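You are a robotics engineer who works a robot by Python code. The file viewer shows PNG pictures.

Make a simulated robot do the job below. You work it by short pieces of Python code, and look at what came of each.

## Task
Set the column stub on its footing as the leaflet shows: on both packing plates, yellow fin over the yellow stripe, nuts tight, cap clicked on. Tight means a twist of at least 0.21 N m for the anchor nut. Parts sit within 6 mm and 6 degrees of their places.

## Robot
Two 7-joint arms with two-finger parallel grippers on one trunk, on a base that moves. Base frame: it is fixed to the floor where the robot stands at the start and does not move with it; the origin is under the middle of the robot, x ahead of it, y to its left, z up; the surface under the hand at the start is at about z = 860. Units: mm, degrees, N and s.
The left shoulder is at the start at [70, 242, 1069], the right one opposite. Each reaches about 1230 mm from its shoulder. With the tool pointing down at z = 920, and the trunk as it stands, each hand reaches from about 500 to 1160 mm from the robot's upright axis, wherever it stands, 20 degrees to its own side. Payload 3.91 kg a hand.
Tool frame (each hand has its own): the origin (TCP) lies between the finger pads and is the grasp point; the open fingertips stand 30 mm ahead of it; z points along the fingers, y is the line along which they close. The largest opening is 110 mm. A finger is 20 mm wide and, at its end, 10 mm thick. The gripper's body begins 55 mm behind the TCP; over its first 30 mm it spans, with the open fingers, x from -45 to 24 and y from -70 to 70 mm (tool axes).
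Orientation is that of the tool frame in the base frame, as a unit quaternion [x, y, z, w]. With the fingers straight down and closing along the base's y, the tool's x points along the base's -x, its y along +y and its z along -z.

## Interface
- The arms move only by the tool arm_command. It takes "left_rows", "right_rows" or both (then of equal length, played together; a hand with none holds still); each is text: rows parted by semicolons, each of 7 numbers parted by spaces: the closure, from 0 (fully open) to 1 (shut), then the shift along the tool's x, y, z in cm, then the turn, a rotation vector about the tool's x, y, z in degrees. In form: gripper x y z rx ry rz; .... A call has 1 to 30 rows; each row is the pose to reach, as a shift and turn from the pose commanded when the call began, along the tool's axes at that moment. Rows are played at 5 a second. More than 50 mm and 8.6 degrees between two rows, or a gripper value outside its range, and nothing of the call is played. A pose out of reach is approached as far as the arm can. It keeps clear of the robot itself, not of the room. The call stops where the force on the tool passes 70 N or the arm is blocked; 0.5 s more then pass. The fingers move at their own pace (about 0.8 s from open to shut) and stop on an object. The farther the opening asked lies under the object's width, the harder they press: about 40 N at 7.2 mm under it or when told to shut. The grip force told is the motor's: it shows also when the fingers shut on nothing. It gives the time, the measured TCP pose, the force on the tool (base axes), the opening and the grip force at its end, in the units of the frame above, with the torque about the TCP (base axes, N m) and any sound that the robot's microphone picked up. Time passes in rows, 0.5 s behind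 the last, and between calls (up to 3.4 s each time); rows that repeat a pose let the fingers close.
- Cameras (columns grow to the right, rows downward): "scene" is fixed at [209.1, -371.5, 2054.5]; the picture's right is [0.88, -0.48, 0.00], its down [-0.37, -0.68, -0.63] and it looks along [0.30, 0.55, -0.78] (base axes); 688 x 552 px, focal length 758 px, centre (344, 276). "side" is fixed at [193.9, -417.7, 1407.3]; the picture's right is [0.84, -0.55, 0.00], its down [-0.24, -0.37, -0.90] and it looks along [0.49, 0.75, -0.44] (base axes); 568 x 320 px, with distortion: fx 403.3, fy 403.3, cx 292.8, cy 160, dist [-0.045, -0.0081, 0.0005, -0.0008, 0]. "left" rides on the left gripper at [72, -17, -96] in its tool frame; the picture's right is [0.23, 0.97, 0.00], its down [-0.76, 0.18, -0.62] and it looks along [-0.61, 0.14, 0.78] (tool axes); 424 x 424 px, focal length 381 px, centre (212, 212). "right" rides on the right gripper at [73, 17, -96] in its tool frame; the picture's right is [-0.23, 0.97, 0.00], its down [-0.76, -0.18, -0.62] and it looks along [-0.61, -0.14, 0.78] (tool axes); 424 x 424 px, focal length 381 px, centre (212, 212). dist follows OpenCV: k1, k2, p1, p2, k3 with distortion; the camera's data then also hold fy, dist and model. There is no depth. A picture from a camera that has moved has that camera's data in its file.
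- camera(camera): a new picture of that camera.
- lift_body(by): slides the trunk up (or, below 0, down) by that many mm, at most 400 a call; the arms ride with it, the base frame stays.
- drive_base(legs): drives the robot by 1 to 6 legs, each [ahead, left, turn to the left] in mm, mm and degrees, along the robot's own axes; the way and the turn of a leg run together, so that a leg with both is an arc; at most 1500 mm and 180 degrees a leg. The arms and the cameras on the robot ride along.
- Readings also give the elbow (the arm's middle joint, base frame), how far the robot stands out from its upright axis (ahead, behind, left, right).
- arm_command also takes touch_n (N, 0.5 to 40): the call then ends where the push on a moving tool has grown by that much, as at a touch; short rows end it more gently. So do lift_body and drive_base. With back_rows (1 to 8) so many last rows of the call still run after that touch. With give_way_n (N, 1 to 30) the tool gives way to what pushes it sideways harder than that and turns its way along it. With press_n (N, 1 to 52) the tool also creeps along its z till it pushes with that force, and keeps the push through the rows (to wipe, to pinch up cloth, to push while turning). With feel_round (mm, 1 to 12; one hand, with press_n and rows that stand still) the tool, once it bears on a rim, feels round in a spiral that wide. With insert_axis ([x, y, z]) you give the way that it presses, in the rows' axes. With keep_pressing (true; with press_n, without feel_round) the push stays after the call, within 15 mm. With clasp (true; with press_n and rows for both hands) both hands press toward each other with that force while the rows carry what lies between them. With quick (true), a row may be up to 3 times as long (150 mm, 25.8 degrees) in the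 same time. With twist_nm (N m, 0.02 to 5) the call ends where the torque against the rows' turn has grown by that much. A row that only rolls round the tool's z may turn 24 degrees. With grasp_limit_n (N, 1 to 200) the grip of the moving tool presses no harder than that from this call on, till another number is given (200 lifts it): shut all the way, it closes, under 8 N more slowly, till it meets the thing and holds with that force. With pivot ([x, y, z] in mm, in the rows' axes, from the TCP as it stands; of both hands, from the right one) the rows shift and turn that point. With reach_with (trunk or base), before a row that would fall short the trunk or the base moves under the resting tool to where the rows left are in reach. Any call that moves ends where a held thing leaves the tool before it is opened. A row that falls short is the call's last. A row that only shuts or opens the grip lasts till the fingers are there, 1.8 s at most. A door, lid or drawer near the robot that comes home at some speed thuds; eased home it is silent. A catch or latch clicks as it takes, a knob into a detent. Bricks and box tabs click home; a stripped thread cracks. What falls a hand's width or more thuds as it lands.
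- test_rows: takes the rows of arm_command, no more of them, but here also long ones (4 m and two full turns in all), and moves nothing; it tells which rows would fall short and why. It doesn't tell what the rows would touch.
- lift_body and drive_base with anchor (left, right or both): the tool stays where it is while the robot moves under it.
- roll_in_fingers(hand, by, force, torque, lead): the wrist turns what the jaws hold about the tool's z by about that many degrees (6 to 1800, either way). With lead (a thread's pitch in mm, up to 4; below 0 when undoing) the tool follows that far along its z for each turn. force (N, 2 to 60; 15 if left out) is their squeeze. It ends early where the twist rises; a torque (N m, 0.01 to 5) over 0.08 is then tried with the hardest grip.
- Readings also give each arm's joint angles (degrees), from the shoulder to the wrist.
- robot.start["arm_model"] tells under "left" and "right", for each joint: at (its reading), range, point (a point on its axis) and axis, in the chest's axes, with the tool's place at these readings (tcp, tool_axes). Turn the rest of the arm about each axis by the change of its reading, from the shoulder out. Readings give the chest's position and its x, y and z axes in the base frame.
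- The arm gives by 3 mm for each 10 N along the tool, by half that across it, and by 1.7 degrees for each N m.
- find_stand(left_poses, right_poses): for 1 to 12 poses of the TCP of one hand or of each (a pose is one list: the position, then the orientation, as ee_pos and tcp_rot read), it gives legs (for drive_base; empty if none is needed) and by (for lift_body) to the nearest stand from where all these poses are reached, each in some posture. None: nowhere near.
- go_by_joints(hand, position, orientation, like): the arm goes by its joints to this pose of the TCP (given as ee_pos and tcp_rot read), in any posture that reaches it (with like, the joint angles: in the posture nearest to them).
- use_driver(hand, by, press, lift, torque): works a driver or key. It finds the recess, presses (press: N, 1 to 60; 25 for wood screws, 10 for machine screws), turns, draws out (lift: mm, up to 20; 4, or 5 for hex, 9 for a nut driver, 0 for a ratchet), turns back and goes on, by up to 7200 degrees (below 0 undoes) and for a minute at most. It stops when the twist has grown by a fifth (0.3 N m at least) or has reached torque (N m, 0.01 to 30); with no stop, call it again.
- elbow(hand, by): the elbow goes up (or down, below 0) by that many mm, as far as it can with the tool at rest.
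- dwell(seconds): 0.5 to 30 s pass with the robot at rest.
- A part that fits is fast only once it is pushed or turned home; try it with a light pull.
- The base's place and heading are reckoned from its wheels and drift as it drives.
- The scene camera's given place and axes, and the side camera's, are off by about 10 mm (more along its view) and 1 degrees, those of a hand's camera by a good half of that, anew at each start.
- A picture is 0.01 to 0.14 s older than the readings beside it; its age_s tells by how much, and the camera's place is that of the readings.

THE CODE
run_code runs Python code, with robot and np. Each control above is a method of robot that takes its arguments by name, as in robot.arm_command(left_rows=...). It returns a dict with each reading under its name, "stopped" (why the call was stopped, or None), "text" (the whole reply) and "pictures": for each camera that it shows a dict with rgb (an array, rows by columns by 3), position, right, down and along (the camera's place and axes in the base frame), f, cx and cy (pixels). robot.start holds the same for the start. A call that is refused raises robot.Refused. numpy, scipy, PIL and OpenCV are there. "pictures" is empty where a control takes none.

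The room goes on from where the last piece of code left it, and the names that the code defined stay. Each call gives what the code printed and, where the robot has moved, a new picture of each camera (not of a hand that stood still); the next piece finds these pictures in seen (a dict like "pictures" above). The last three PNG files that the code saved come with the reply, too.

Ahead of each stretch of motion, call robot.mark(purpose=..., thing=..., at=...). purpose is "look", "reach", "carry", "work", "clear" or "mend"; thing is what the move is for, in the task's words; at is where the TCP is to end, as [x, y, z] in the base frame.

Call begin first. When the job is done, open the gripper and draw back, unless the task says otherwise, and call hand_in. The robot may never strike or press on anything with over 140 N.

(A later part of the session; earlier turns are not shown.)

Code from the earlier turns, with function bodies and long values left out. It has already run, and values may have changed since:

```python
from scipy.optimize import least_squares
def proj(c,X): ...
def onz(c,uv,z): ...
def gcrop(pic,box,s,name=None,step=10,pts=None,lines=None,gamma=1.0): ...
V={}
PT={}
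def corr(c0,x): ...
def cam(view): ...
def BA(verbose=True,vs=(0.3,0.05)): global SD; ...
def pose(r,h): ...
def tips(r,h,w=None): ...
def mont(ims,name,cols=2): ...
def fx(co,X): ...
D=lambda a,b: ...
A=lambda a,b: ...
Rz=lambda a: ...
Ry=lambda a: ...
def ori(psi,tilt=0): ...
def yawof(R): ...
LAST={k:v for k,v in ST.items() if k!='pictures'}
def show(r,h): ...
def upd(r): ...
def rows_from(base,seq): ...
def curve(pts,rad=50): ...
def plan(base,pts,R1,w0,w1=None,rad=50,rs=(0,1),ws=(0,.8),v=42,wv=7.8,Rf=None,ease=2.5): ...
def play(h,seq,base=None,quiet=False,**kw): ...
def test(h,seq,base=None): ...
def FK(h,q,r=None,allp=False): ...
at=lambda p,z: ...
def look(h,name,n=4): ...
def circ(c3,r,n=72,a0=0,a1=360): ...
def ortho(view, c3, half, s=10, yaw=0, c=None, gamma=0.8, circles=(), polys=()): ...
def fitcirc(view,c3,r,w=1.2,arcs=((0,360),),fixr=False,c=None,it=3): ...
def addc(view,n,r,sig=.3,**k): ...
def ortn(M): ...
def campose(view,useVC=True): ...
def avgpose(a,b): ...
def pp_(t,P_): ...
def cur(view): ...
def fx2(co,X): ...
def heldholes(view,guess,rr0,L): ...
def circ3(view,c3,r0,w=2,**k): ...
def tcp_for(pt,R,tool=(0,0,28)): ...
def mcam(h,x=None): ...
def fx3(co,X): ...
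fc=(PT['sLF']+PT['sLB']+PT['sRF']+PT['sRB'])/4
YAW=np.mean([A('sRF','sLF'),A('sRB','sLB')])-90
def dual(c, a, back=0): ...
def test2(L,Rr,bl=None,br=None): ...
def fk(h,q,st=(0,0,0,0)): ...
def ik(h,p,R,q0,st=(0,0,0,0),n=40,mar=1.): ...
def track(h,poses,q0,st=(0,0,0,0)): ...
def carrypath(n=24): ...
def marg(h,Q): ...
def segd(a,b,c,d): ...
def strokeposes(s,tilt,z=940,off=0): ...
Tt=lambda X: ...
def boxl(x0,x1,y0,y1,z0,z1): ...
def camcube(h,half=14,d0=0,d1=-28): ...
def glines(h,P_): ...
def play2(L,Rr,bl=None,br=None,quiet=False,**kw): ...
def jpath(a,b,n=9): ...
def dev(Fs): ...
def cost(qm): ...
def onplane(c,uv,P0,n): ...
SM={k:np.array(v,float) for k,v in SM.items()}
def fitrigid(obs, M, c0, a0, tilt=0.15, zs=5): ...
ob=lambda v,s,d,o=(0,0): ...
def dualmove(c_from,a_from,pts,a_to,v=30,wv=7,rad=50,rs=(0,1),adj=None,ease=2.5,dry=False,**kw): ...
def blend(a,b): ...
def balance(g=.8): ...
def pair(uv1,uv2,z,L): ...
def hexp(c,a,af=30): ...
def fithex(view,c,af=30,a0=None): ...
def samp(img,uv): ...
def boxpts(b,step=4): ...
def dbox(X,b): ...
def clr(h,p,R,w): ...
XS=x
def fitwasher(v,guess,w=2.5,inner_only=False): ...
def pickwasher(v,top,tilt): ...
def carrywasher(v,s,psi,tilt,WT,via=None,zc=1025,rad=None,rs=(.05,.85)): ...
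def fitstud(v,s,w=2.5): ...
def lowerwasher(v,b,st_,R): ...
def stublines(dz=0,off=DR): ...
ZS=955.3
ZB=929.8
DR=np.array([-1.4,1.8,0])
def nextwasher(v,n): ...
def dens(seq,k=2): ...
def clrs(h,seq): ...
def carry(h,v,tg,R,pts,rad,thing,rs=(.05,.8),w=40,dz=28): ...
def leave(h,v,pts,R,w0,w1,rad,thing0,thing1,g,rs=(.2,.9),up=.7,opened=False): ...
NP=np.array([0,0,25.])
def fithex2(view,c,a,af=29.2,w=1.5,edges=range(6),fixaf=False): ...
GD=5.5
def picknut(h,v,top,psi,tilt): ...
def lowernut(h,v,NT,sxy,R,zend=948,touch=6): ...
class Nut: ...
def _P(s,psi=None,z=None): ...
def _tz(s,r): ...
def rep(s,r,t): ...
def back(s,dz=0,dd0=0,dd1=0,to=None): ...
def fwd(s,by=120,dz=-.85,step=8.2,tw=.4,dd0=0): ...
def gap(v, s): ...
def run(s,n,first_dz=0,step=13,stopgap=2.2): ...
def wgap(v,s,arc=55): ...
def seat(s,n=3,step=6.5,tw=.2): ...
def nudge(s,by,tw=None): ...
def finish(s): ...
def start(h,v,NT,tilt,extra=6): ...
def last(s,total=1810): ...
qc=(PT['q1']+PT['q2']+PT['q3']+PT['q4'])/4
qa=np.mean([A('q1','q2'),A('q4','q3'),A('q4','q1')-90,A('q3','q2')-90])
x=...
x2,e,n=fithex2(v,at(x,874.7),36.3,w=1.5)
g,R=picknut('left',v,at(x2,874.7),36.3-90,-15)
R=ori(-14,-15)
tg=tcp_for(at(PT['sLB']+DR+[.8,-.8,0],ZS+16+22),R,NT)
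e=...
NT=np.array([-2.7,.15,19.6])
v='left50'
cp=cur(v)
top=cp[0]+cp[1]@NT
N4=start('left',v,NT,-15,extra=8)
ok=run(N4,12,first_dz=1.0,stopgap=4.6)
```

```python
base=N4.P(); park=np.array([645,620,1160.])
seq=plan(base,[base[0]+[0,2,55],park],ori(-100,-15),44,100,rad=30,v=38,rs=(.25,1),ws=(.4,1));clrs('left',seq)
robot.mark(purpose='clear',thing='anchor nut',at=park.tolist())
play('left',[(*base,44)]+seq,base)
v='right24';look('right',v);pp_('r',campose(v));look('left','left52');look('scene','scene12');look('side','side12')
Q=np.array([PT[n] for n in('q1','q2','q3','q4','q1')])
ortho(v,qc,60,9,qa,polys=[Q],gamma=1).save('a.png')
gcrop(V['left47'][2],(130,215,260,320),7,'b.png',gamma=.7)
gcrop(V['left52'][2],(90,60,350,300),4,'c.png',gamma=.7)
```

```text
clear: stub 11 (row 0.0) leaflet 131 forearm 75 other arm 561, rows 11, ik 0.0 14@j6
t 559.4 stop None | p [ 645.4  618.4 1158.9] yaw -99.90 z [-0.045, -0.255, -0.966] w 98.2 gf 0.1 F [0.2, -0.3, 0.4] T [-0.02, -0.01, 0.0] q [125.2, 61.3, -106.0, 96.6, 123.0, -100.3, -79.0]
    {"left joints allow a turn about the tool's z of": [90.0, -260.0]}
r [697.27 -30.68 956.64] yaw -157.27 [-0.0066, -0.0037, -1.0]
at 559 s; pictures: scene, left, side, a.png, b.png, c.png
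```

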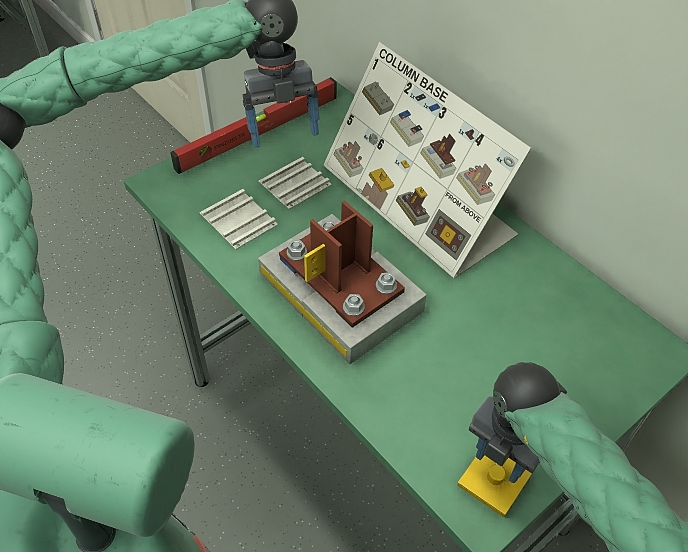

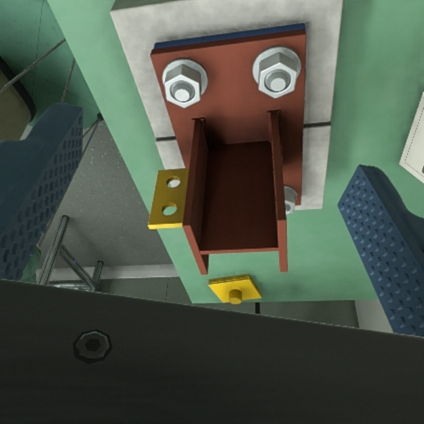

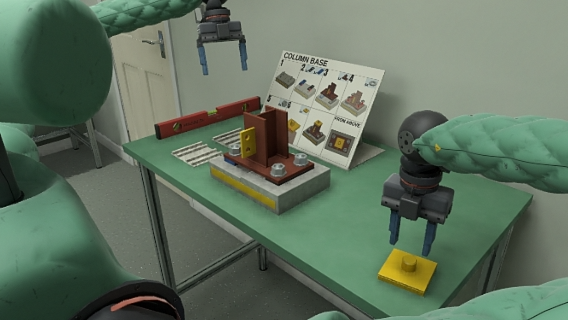

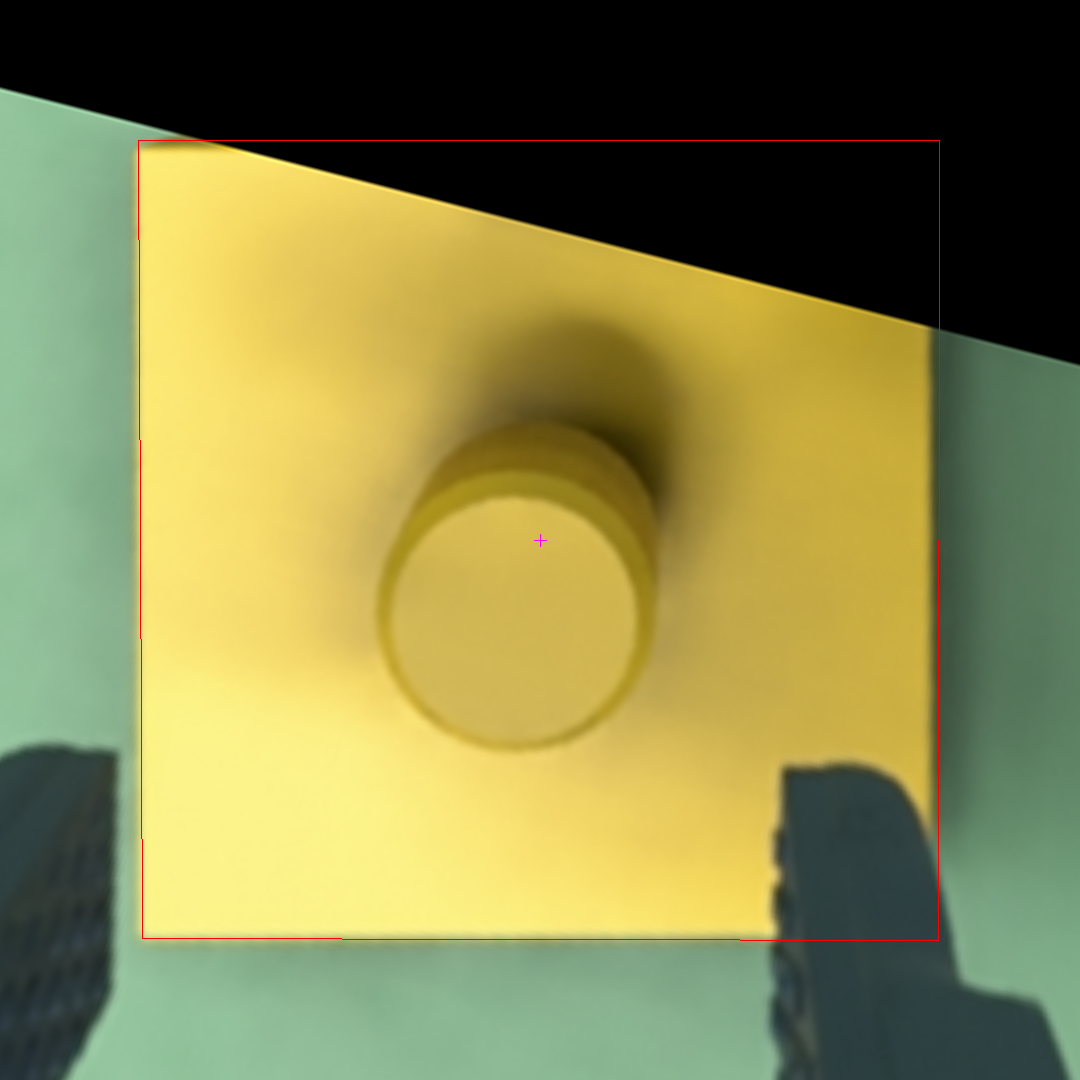

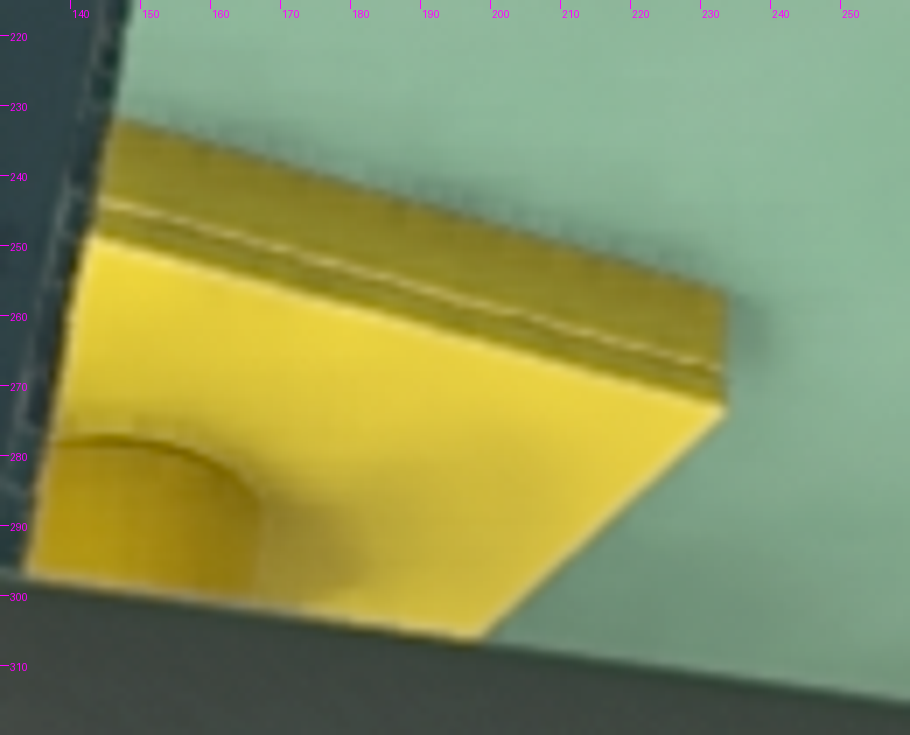

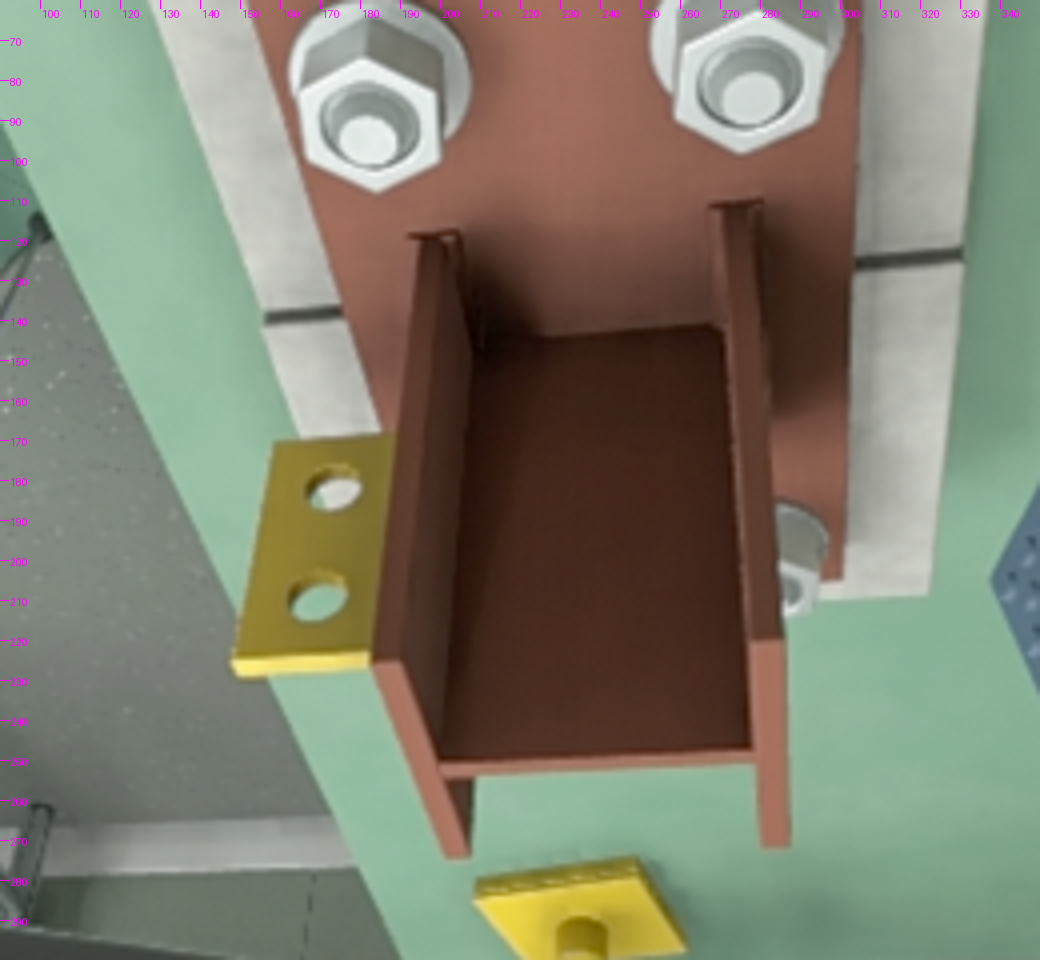

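```python
v='right24';old=V[v][2]['rgbf'];look('right',v);assert abs(old-V[v][2]['rgbf'])[:200].mean()<4
base=campose(v); cc=qc+Rz(qa)@np.array([-.3,.55,0]); R=ori(qa-180); g=cc+[0,0,31.5]
robot.mark(purpose='reach',thing='cap',at=g.tolist())
seq=plan(base,[g+[0,0,28],g],R,50,44,v=20,rad=15)+[(g,R,44),(g,R,0)]
r=play('right',seq,base)
v='right25';look('right',v);cp=campose(v);pp_('r',cp);print(g)
CT=np.array([0,0,31.5])
R=ori(XS[3]-360); ct=XS[:3]+[-1.2,1.4,2]; tg=ct+[0,0,31.5+12+14]
if 24<r['right_gripper_width']<30:
    base=cur(v); seq=plan(base,[at(g,1030),np.array([685,220,1150.]),at(tg,1150),tg],R,0,rad=[80,90,28],v=40,rs=(.1,.8));clrs('right',seq);test('right',seq,base)
    robot.mark(purpose='carry',thing='cap',at=(ct+[0,0,35.5]).tolist())
    play('right',seq,base);print(tg)
    v='right26';look('right',v);cp=campose(v);pp_('r',cp);look('left','left53');look('scene','scene13');look('side','side13')
    ortho(v,cp[0]+cp[1]@CT,60,9,YAW,gamma=1).save('a.png')
    gcrop(V['left53'][2],(150,170,330,320),6,'b.png',gamma=.7)
    mont([gcrop(V['scene13'][2],(295,170,385,270),8,gamma=.7),gcrop(V['side13'][2],(232,75,297,140),11,gamma=.7)],'c.png')
```

```text
t 561.4 stop None | p [706.2 -29.  904.6] yaw -156.21 z [0.0, -0.002, -1.0] w 26.5 gf 39.8 F [1.0, -1.0, 0.8] T [0.06, -0.04, -0.01] q [122.6, 54.4, -123.4, 130.0, -79.8, 73.7, 62.1]
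    {'left_mean force': [0.07, 0.24, -0.24], 'right_mean force': [0.14, 0.21, 0.15], "right joints allow a turn about the tool's z of": [110.0, -230.0]}
r [704.82 -28.87 904.16] yaw -156.22 [0.0008, -0.001, -1.0]
[704.32 -29.81 903.42]
clear: stub 28 (row 18.0) leaflet 264 forearm 192 other arm 183, rows 19, ik 0.0 13@j4
every row is in reach
t 566.2 stop None | p [ 665.9  438.9 1118.8] yaw -167.95 z [-0.002, -0.0, -1.0] w 26.5 gf 39.8 F [0.0, 0.6, -0.5] T [0.03, 0.01, -0.03] q [126.3, 4.0, -106.9, 87.3, -52.9, 80.1, 79.7]
    {"right joints allow a turn about the tool's z of": [120.0, -260.0]}
[ 667.05  439.71 1117.52]
r [ 664.92  438.25 1118.08] yaw -167.99 [-0.0011, -0.0024, -1.0]
at 566 s; pictures: scene, right, side, a.png, b.png, c.png
```

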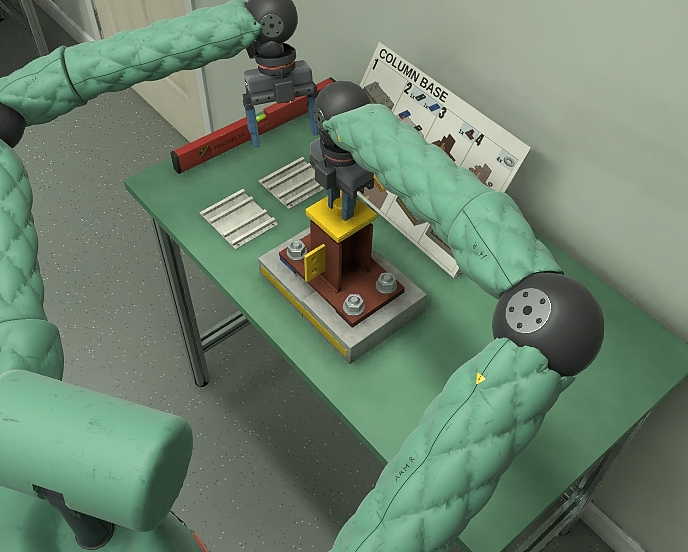

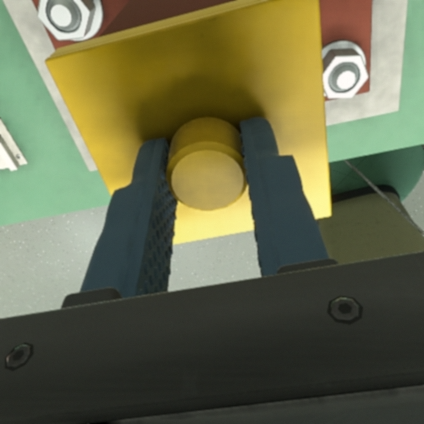

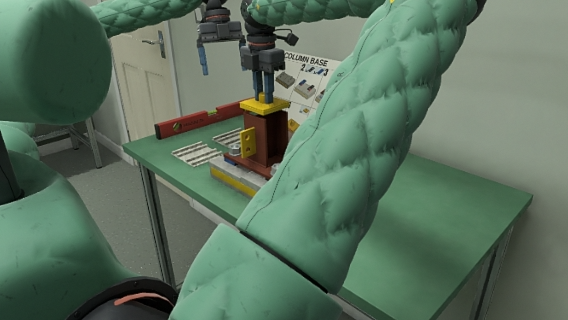

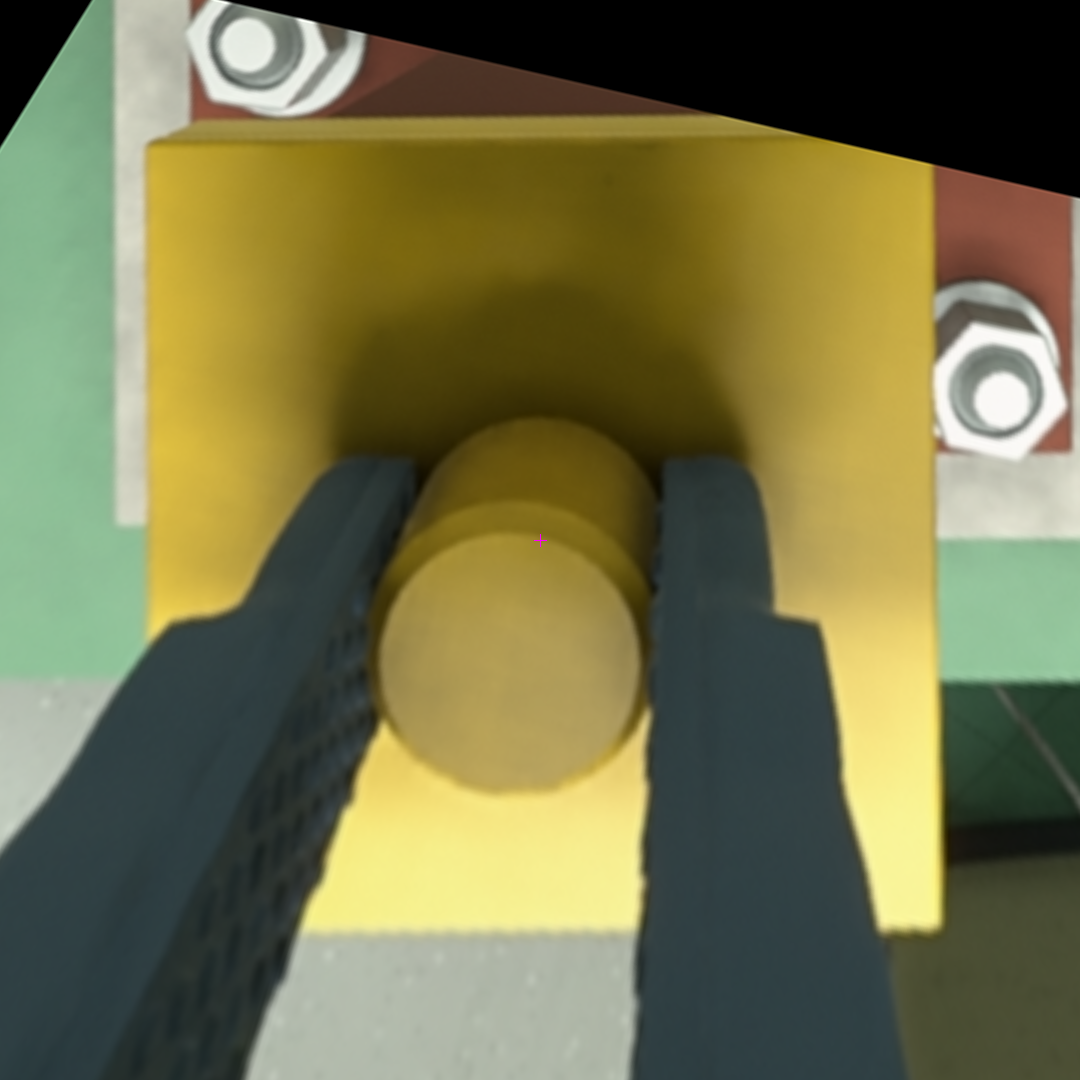

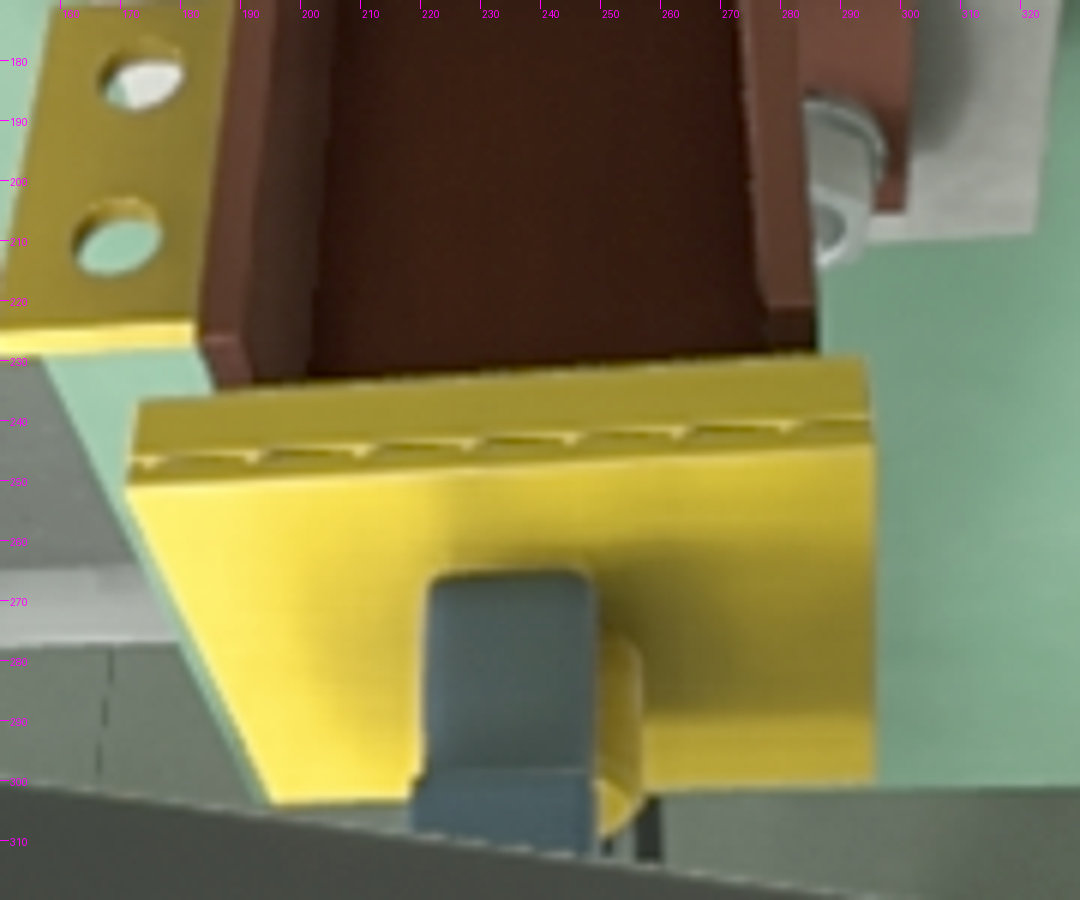

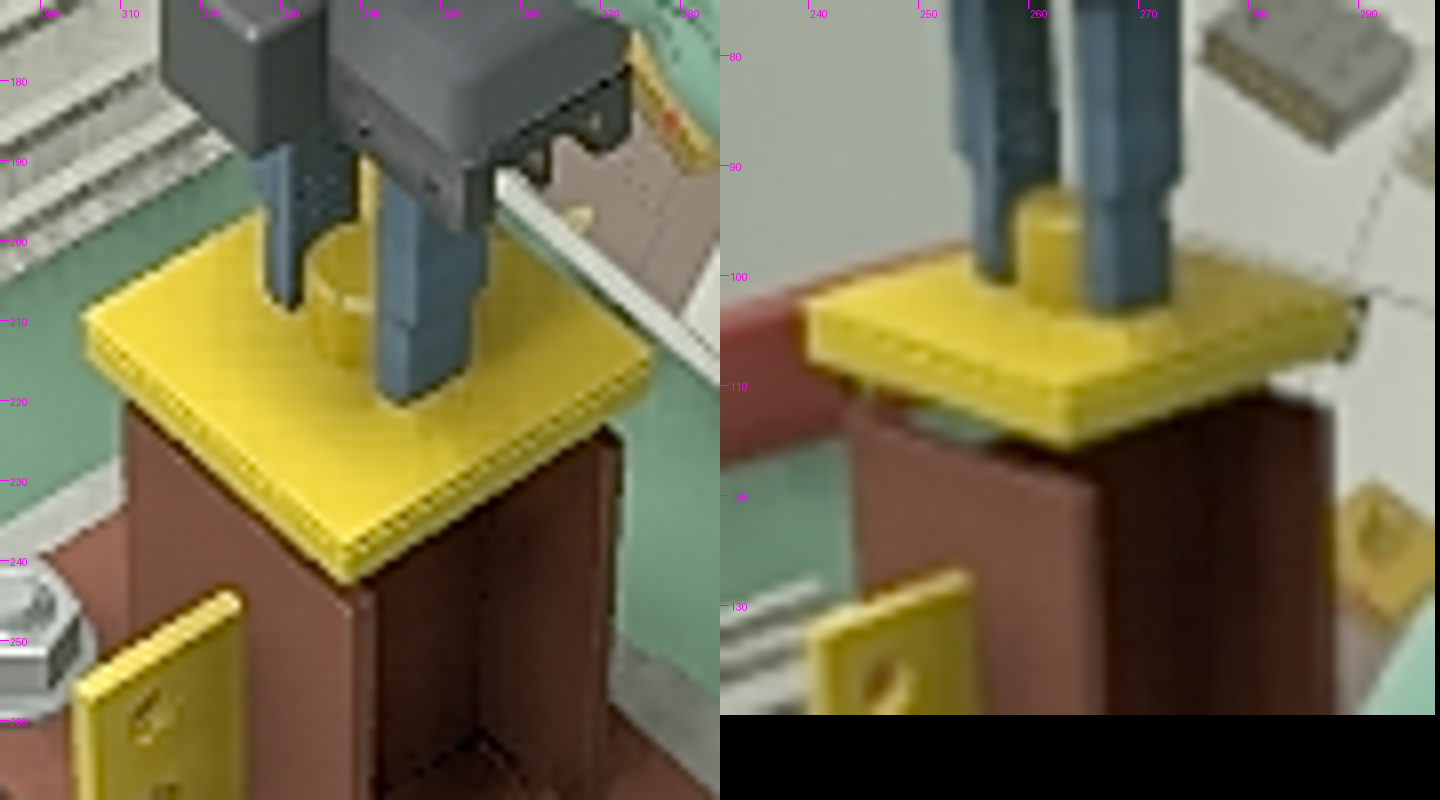

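```python
mont([gcrop(V['scene12'][2],(295,185,385,260),9,gamma=.7,pts=proj(cam('scene12'),np.array([XS[:3]+Rz(XS[3])@SM[n] for n in('t1','t2','t3','t4')]))),gcrop(V['side12'][2],(232,90,297,140),11,gamma=.7,pts=proj(cam('side12'),np.array([XS[:3]+Rz(XS[3])@SM[n] for n in('t1','t2','t3','t4')])))],'a.png')
CM={'k1':(-44,44,0),'k2':(44,44,0),'k3':(44,-44,0),'k4':(-44,-44,0)}; CM.update({'b'+k[1]:(v_[0],v_[1],-12) for k,v_ in list(CM.items())}); CM={k:np.array(v_,float) for k,v_ in CM.items()}
o52=ob('left53',4,dict(t3=(371,661),t4=(784,639),t2=(445,859),t1=(790,847),c1=(843,578)),(90.25,60.9))
xs,e,Rm_=fitrigid(o52,SM,ct,XS[3],tilt=.5);print('col left',xs,e)
oc=ob('left53',6,dict(k3=(125,489),k4=(876,445),b3=(138,400),b4=(865,354),k2=(272,804),k1=(876,785)),(150,170))
xc,e,_=fitrigid(oc,CM,ct+[0,0,26],XS[3],tilt=.5);print('cap left',xc,e,'move',xs[:4]-xc[:4])
of=ob('scene13',8,dict(k3=(82,318),k2=(346,547),k1=(654,349),b2=(346,585)),(295,170))+ob('side13',11,dict(k3=(84,306),k2=(348,392),k1=(628,303),b2=(350,445),b3=(88,355)),(232,75))
xf,e,_=fitrigid(of,CM,ct+[0,0,26],XS[3],tilt=.3);print('cap fixed',xf,e,'move',XS[:4]-xf[:4])
cl=dict(cam('left53')); cl['C']=cl['C']+XS[:3]-xs[:3]
xa,e,_=fitrigid(of+[(cl,k,u) for _,k,u in oc],CM,ct+[0,0,26],XS[3],tilt=.5);print('cap all',xa,e,'move',XS[:4]-xa[:4])
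s1=fitstud('right26','sLB',3);s2=fitstud('right26','sRF',3);C=cam('right26')['C'];k=np.hypot(80,170)/np.linalg.norm(s1-s2);mid=C+((s1+s2)/2-C)*k
capc=cp[0]+cp[1]@CT+Rz(YAW)@np.array([.5,-.35,0]);print('right',k,mid+(XS[:3]-fc)-capc,np.degrees(np.arctan2(*(s1-s2)[1::-1]))-np.degrees(np.arctan2(170,80)))
```

```text
col left [ 666.1   434.76 1058.53  192.02   -0.12    0.11] 0.27846089804321345
cap left [ 665.61  440.03 1086.44  192.39   -1.02    0.22] 0.40559198856250356 move [  0.49  -5.26 -27.91  -0.38]
cap fixed [ 667.27  440.18 1084.73  192.88    0.03    0.03] 0.20375545535175463 move [  0.99  -1.86 -26.71  -1.05]
cap all [ 667.96  440.96 1084.27  192.46   -0.86    0.15] 0.49382126144706073 move [  0.29  -2.65 -26.25  -0.63]
stud [686.06 529.33 955.3 ] [-3.47  1.26 -0.01] 6.57 0.18 35
stud [643.5  344.13 955.3 ] [-2.67 -1.13  0.  ] 6.3 0.07 72
right 0.988736268218671 [  0.52   0.27 -25.38] 12.258269781771219
at 566 s; pictures: a.png
```

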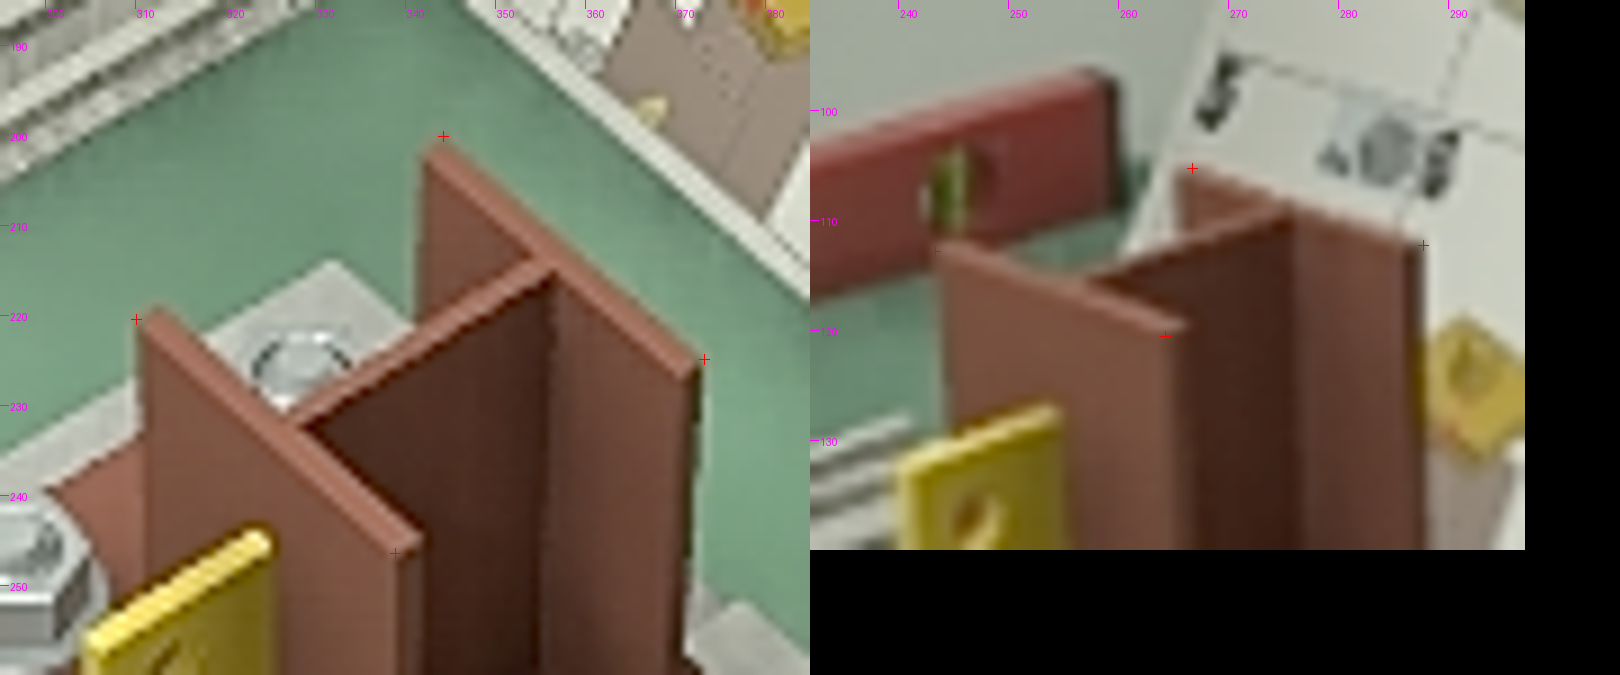

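```python
ocol=ob('scene12',9,dict(t4=(441,139),t1=(703,363),t3=(137,321),t2=(398,556)),(295,185))+ob('side12',11,dict(t4=(380,165),t1=(614,243),t3=(125,247),t2=(354,333)),(232,90))
def jf(x):
    cl=corr(cam('left53'),x[11:17]); r=[x[11:14]/3,x[14:17]/.25]
    for c,n,u in ocol+[(cl,n,u) for _,n,u in o52 if n[0]=='t']: r.append((proj(c,x[:3]+Rz(x[3])@(SM[n]*[x[8]/39.8,x[8]/39.8,1]))-u)/.3)
    for c,n,u in of+[(cl,n,u) for _,n,u in oc]: r.append((proj(c,x[4:7]+Rz(x[7])@(CM[n]*[x[9]/44,x[9]/44,x[10]/12]))-u)/.3)
    r.append([(x[3]-191.85)/.15]); return np.concatenate(r)
s=least_squares(jf,[*XS[:4],*xf[:4],40,44,12,0,0,0,0,0,0],loss='soft_l1');x=s.x;print(x,np.sqrt(np.mean(s.fun**2)));print('move',x[:4]-x[4:8])
cov=np.linalg.inv(s.jac.T@s.jac);print([round(np.sqrt(cov[i,i]+cov[i+4,i+4]-2*cov[i,i+4]),2) for i in range(4)])
v='right26';c=cam(v)
s1=fitcirc(v,onz(c,(61,16),ZS),6.2,w=1);s2=fitcirc(v,onz(c,(346,80),ZS),6.2,w=1);print(s1,s2);s1=s1[0];s2=s2[0]
k=np.hypot(80,170)/np.linalg.norm(s1-s2);mid=C+((s1+s2)/2-C)*k;print('right',k,mid-capc,x[:3]-fc,np.degrees(np.arctan2(*(s1-s2)[1::-1]))-np.degrees(np.arctan2(170,80)))
ortho(v,at(mid,mid[2]-25.5),(75,125),5.5,YAW,gamma=.8,polys=[at(mid,mid[2]-25.5)+np.array([[65,110,0],[65,-110,0],[-65,-110,0],[-65,110,0],[65,110,0]])@Rz(YAW).T]).save('a.png')
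```

```text
[ 667.45  437.09 1059.01  191.91  667.15  439.58 1085.62  192.61   39.54   44.17   12.85    0.61    3.13   -1.07    0.73    0.16    0.09] 0.8351767508979177
move [  0.3   -2.49 -26.61  -0.69]
[np.float64(0.21), np.float64(0.35), np.float64(0.28), np.float64(0.21)]
(array([686.99, 527.47, 955.3 ]), np.float64(6.1681737719690775), np.float64(0.05066320041432171), np.int64(72)) (array([643.5 , 344.13, 955.3 ]), np.float64(6.305895159137525), np.float64(0.058799439201794534), np.int64(72))
right 0.9970923464847623 [   0.01   -2.14 -130.53] [ -0.42   0.26 103.98] 11.856207110224886
at 566 s; pictures: a.png
```

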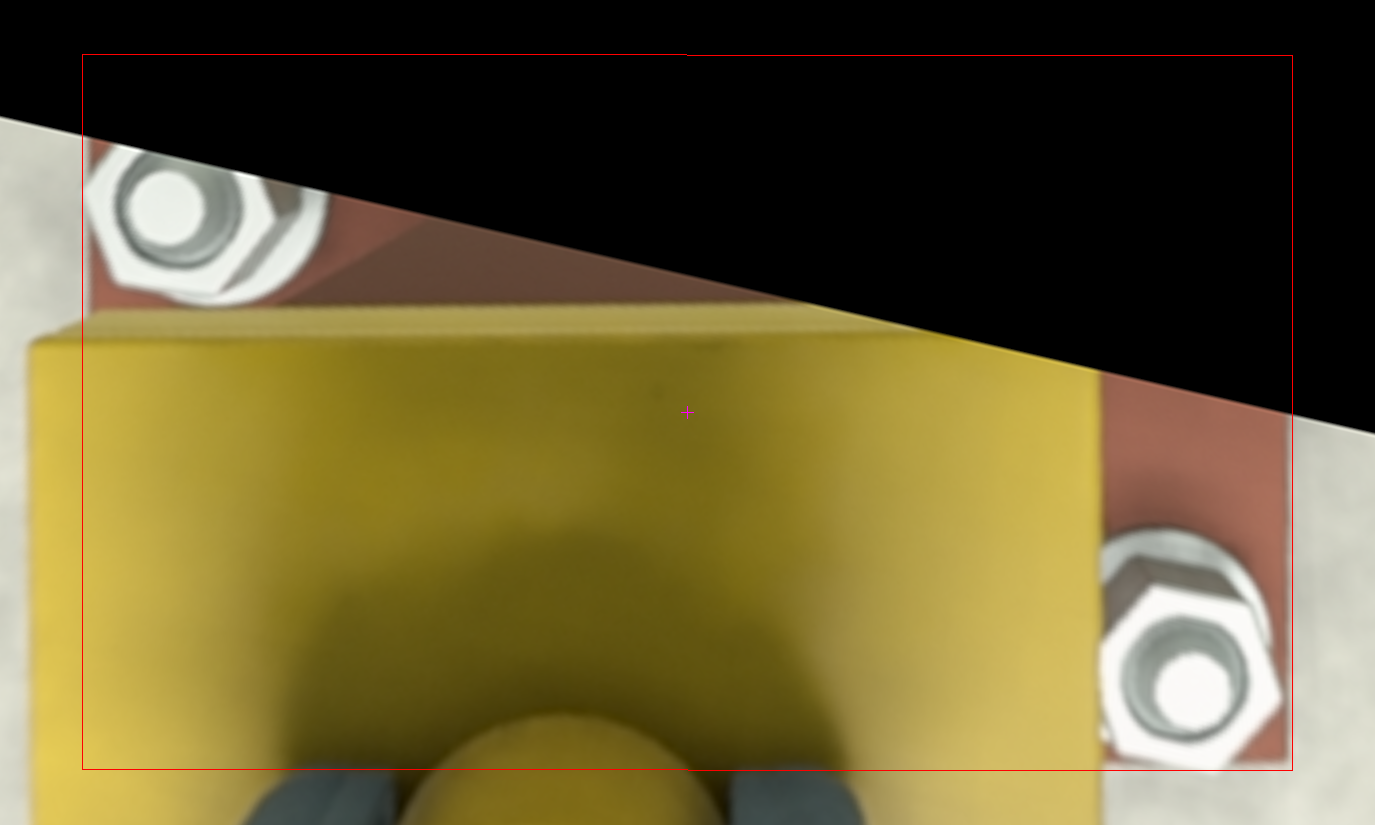

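```python
XJ=x.copy(); base=campose('right26'); Rc=ori(yawof(base[1])-.5); g=base[0]+[.25,-2.2,-11]
r=play('right',[(at(g,base[0][2]-z),Rc,0) for z in(3,7,10,11)],base)
v='right27';look('right',v);cp=campose(v);pp_('r',cp);look('left','left54');look('scene','scene14');look('side','side14')
def capoff(v):
    cp=campose(v);c=cam(v);C=c['C']; out=[]
    for s_ in(s1,s2):
        best=min((fitcirc(v,s_+[dx,dy,0],6.2,w=1.2,fixr=True) for dx in(-1.5,0,1.5) for dy in(-1.5,0,1.5)),key=lambda t:t[2]+(72-t[3])*.01); out.append(best[0]);print(best)
    k=np.hypot(80,170)/np.linalg.norm(out[0]-out[1]);mid=C+((out[0]+out[1])/2-C)*k
    d=mid-(cp[0]+cp[1]@CT+Rz(YAW)@np.array([.5,-.35,0])); print('offset',d,'yaw',np.degrees(np.arctan2(*(out[0]-out[1])[1::-1]))-np.degrees(np.arctan2(170,80))-180-yawof(cp[1])); return d
d=capoff(v)
cl=corr(cam('left54'),XJ[11:17]); hz=-d[2]-103.95
def capl(c,hz): return [proj(c,XJ[:3]+[0,0,hz]+np.array(L_,float)@Rz(XJ[3]).T) for L_ in boxl(-44.17,44.17,-44.17,44.17,-12.8,0)]
cpts=lambda c:proj(c,np.array([XJ[:3]+Rz(XJ[3])@(SM[n]*XJ[8]/39.8) for n in('t1','t2','t3','t4')]))
gcrop(V['left54'][2],(150,190,330,310),6,'a.png',gamma=.7,lines=capl(cl,hz),pts=cpts(cl))
mont([gcrop(V['scene14'][2],(295,180,385,260),8,gamma=.7,lines=capl(cam('scene14'),hz)),gcrop(V['side14'][2],(232,85,297,140),11,gamma=.7,lines=capl(cam('side14'),hz))],'b.png')
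```

```text
t 567.3 stop None | p [ 664.9  435.6 1106.8] yaw -168.52 z [0.002, 0.004, -1.0] w 26.5 gf 40.0 F [0.9, -0.3, -1.1] T [-0.02, -0.01, -0.01] q [126.0, 4.4, -107.4, 88.5, -53.7, 78.8, 80.7]
    {"right joints allow a turn about the tool's z of": [120.0, -260.0]}
r [ 665.29  435.32 1107.8 ] yaw -168.54 [0.0016, 0.0064, -1.0]
(array([686.77, 528.71, 955.3 ]), 6.2, np.float64(0.05885846301924813), np.int64(72))
(array([643.19, 345.17, 955.3 ]), 6.2, np.float64(0.0991422130283297), np.int64(72))
offset [  -0.63    1.64 -119.99] yaw 0.38369898182392603
at 567 s; pictures: scene, right, side, a.png, b.png
```

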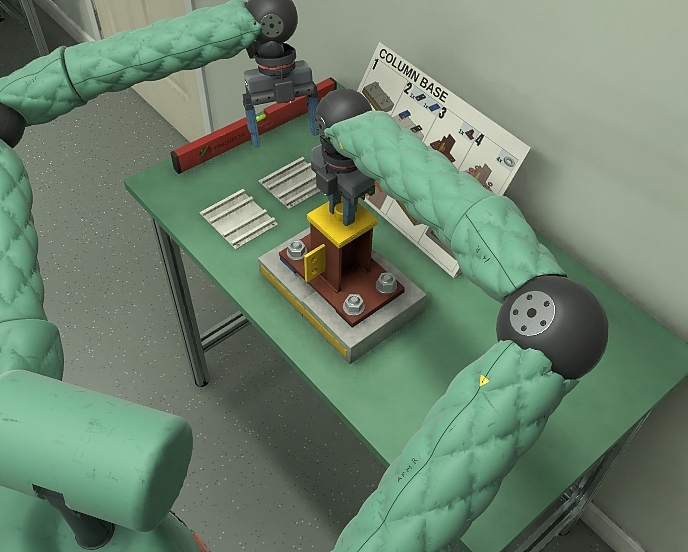

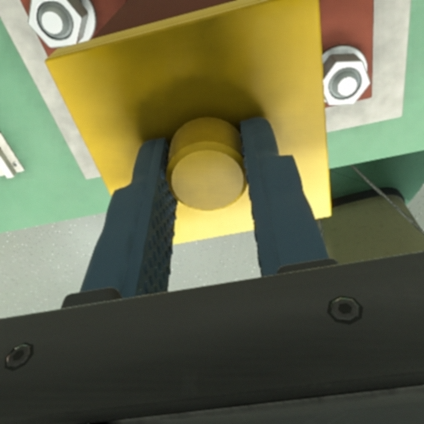

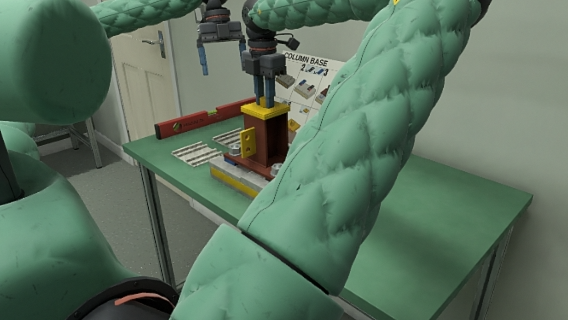

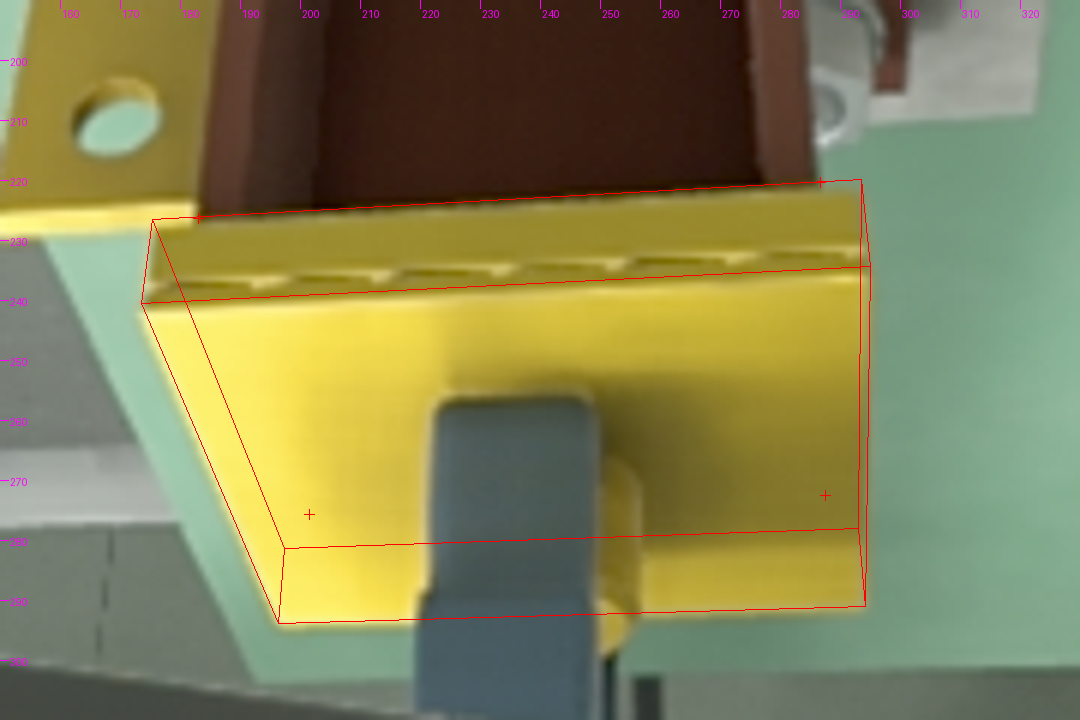

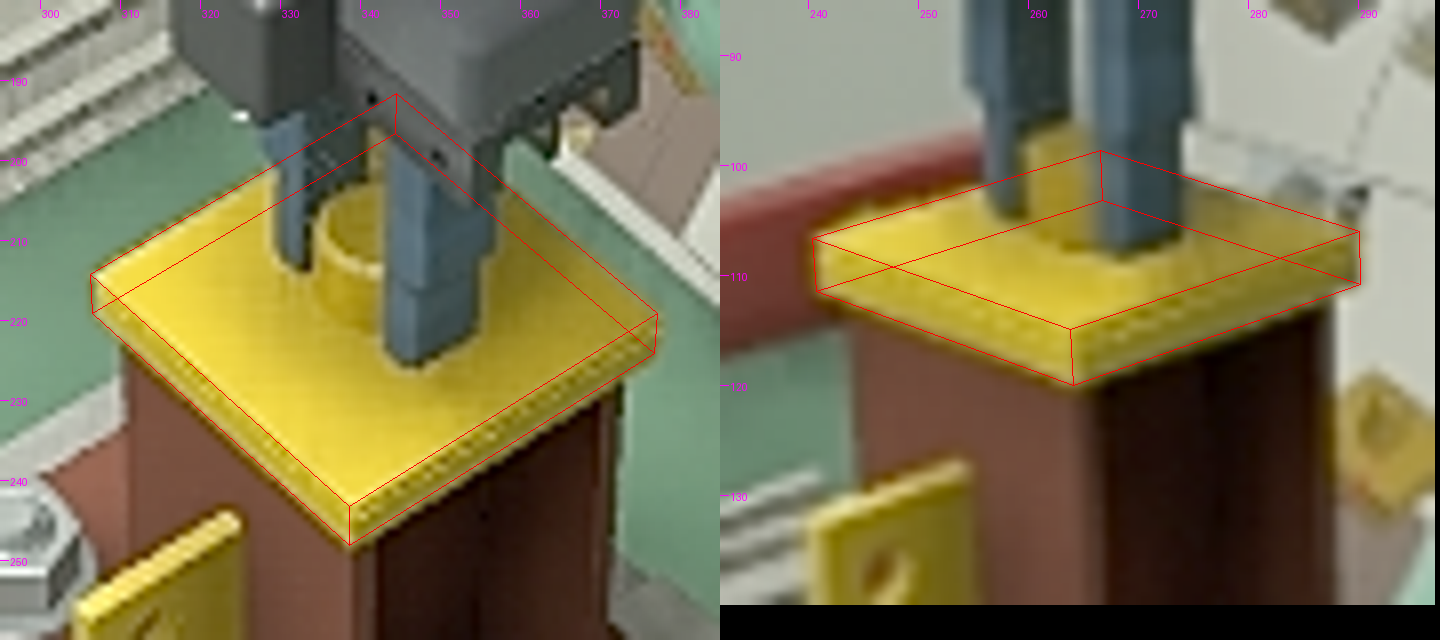

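```python
base=campose('right27'); g=base[0]+[-.1,.7,0]; Rc=ortn(base[1]+ori(yawof(base[1])))
r=play('right',[(g-[0,0,z],Rc,0) for z in np.arange(1,16.1,1.5)],base,touch_n=5);print(r['text'])
v='right28';look('right',v);cp=campose(v);pp_('r',cp);look('left','left55');d=capoff(v);print('cap top over column',-d[2]-103.95)
cl=corr(cam('left55'),XJ[11:17])
gcrop(V['left55'][2],(150,190,330,310),6,'a.png',gamma=.7,lines=capl(cl,4))
```

```text
t 569.9 stop stopped in row 10 (right hand): the force on the tool changed by as much as was asked; the commanded pose now lies on the row's line, as far along as the tool got | p [ 665.9  435.6 1097.4] yaw -168.52 z [0.002, 0.004, -1.0] w 26.5 gf 40.2 F [0.7, 1.7, 0.1] T [0.03, -0.02, 0.03] q [125.5, 4.3, -107.6, 89.0, -54.2, 78.1, 81.1]
    {"right joints allow a turn about the tool's z of": [120.0, -260.0], 'stopped in row 10 (right hand)': "the force on the tool changed by as much as was asked; the commanded pose now lies on the row's line, as far along as the tool got"}
time_s: 569.9
left_ee_pos: [645.6, 618.7, 1158.4]
left_tcp_rot: [0.759, 0.638, -0.1, 0.084]
left_force: [0.2, 0.0, 0.3]
left_wrist_torque: [0.02, -0.03, 0.01]
left_gripper_width: 98.2
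left_finger_force: 0.1
left_joint angles: [125.4, 61.1, -106.0, 96.9, 123.0, -100.3, -78.6]
left_elbow: [172.7, 778.4, 1228.7]
right_ee_pos: [665.9, 435.6, 1097.4]
right_tcp_rot: [0.995, 0.1, 0.001, -0.002]
right_force: [0.7, 1.7, 0.1]
right_wrist_torque: [0.03, -0.02, 0.03]
right_gripper_width: 26.5
right_finger_force: 40.2
right_joint angles: [125.5, 4.3, -107.6, 89.0, -54.2, 78.1, 81.1]
right_elbow: [648.0, -66.9, 1370.9]
right joints allow a turn about the tool's z of: [120.0, -260.0]
trunk travel left (down, up): [-511.0, 429.0]
robot x, y, heading: [79.5, 18.8, 17.0]
stands out: [800.0, 270.0, 793.0, 321.0]
chest position: [87.7, 24.5, 1064.6]
chest axes: [[0.9554, 0.2953, -0.0095], [-0.2953, 0.9554, -0.0047], [0.0077, 0.0073, 0.9999]]
stopped in row 10 (right hand): the force on the tool changed by as much as was asked; the commanded pose now lies on the row's line, as far along as the tool got
r [ 665.26  436.46 1098.01] yaw -168.50 [0.0014, 0.0043, -1.0]
(array([687.08, 529.19, 955.3 ]), 6.2, np.float64(0.06075453393343633), np.int64(72))
(array([643.44, 345.26, 955.3 ]), 6.2, np.float64(0.11728059083300613), np.int64(72))
offset [  -0.17    0.85 -109.74] yaw 0.35142694392740736
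cap top over column 5.7947733188987485
at 570 s; pictures: scene, right, side, a.png
```

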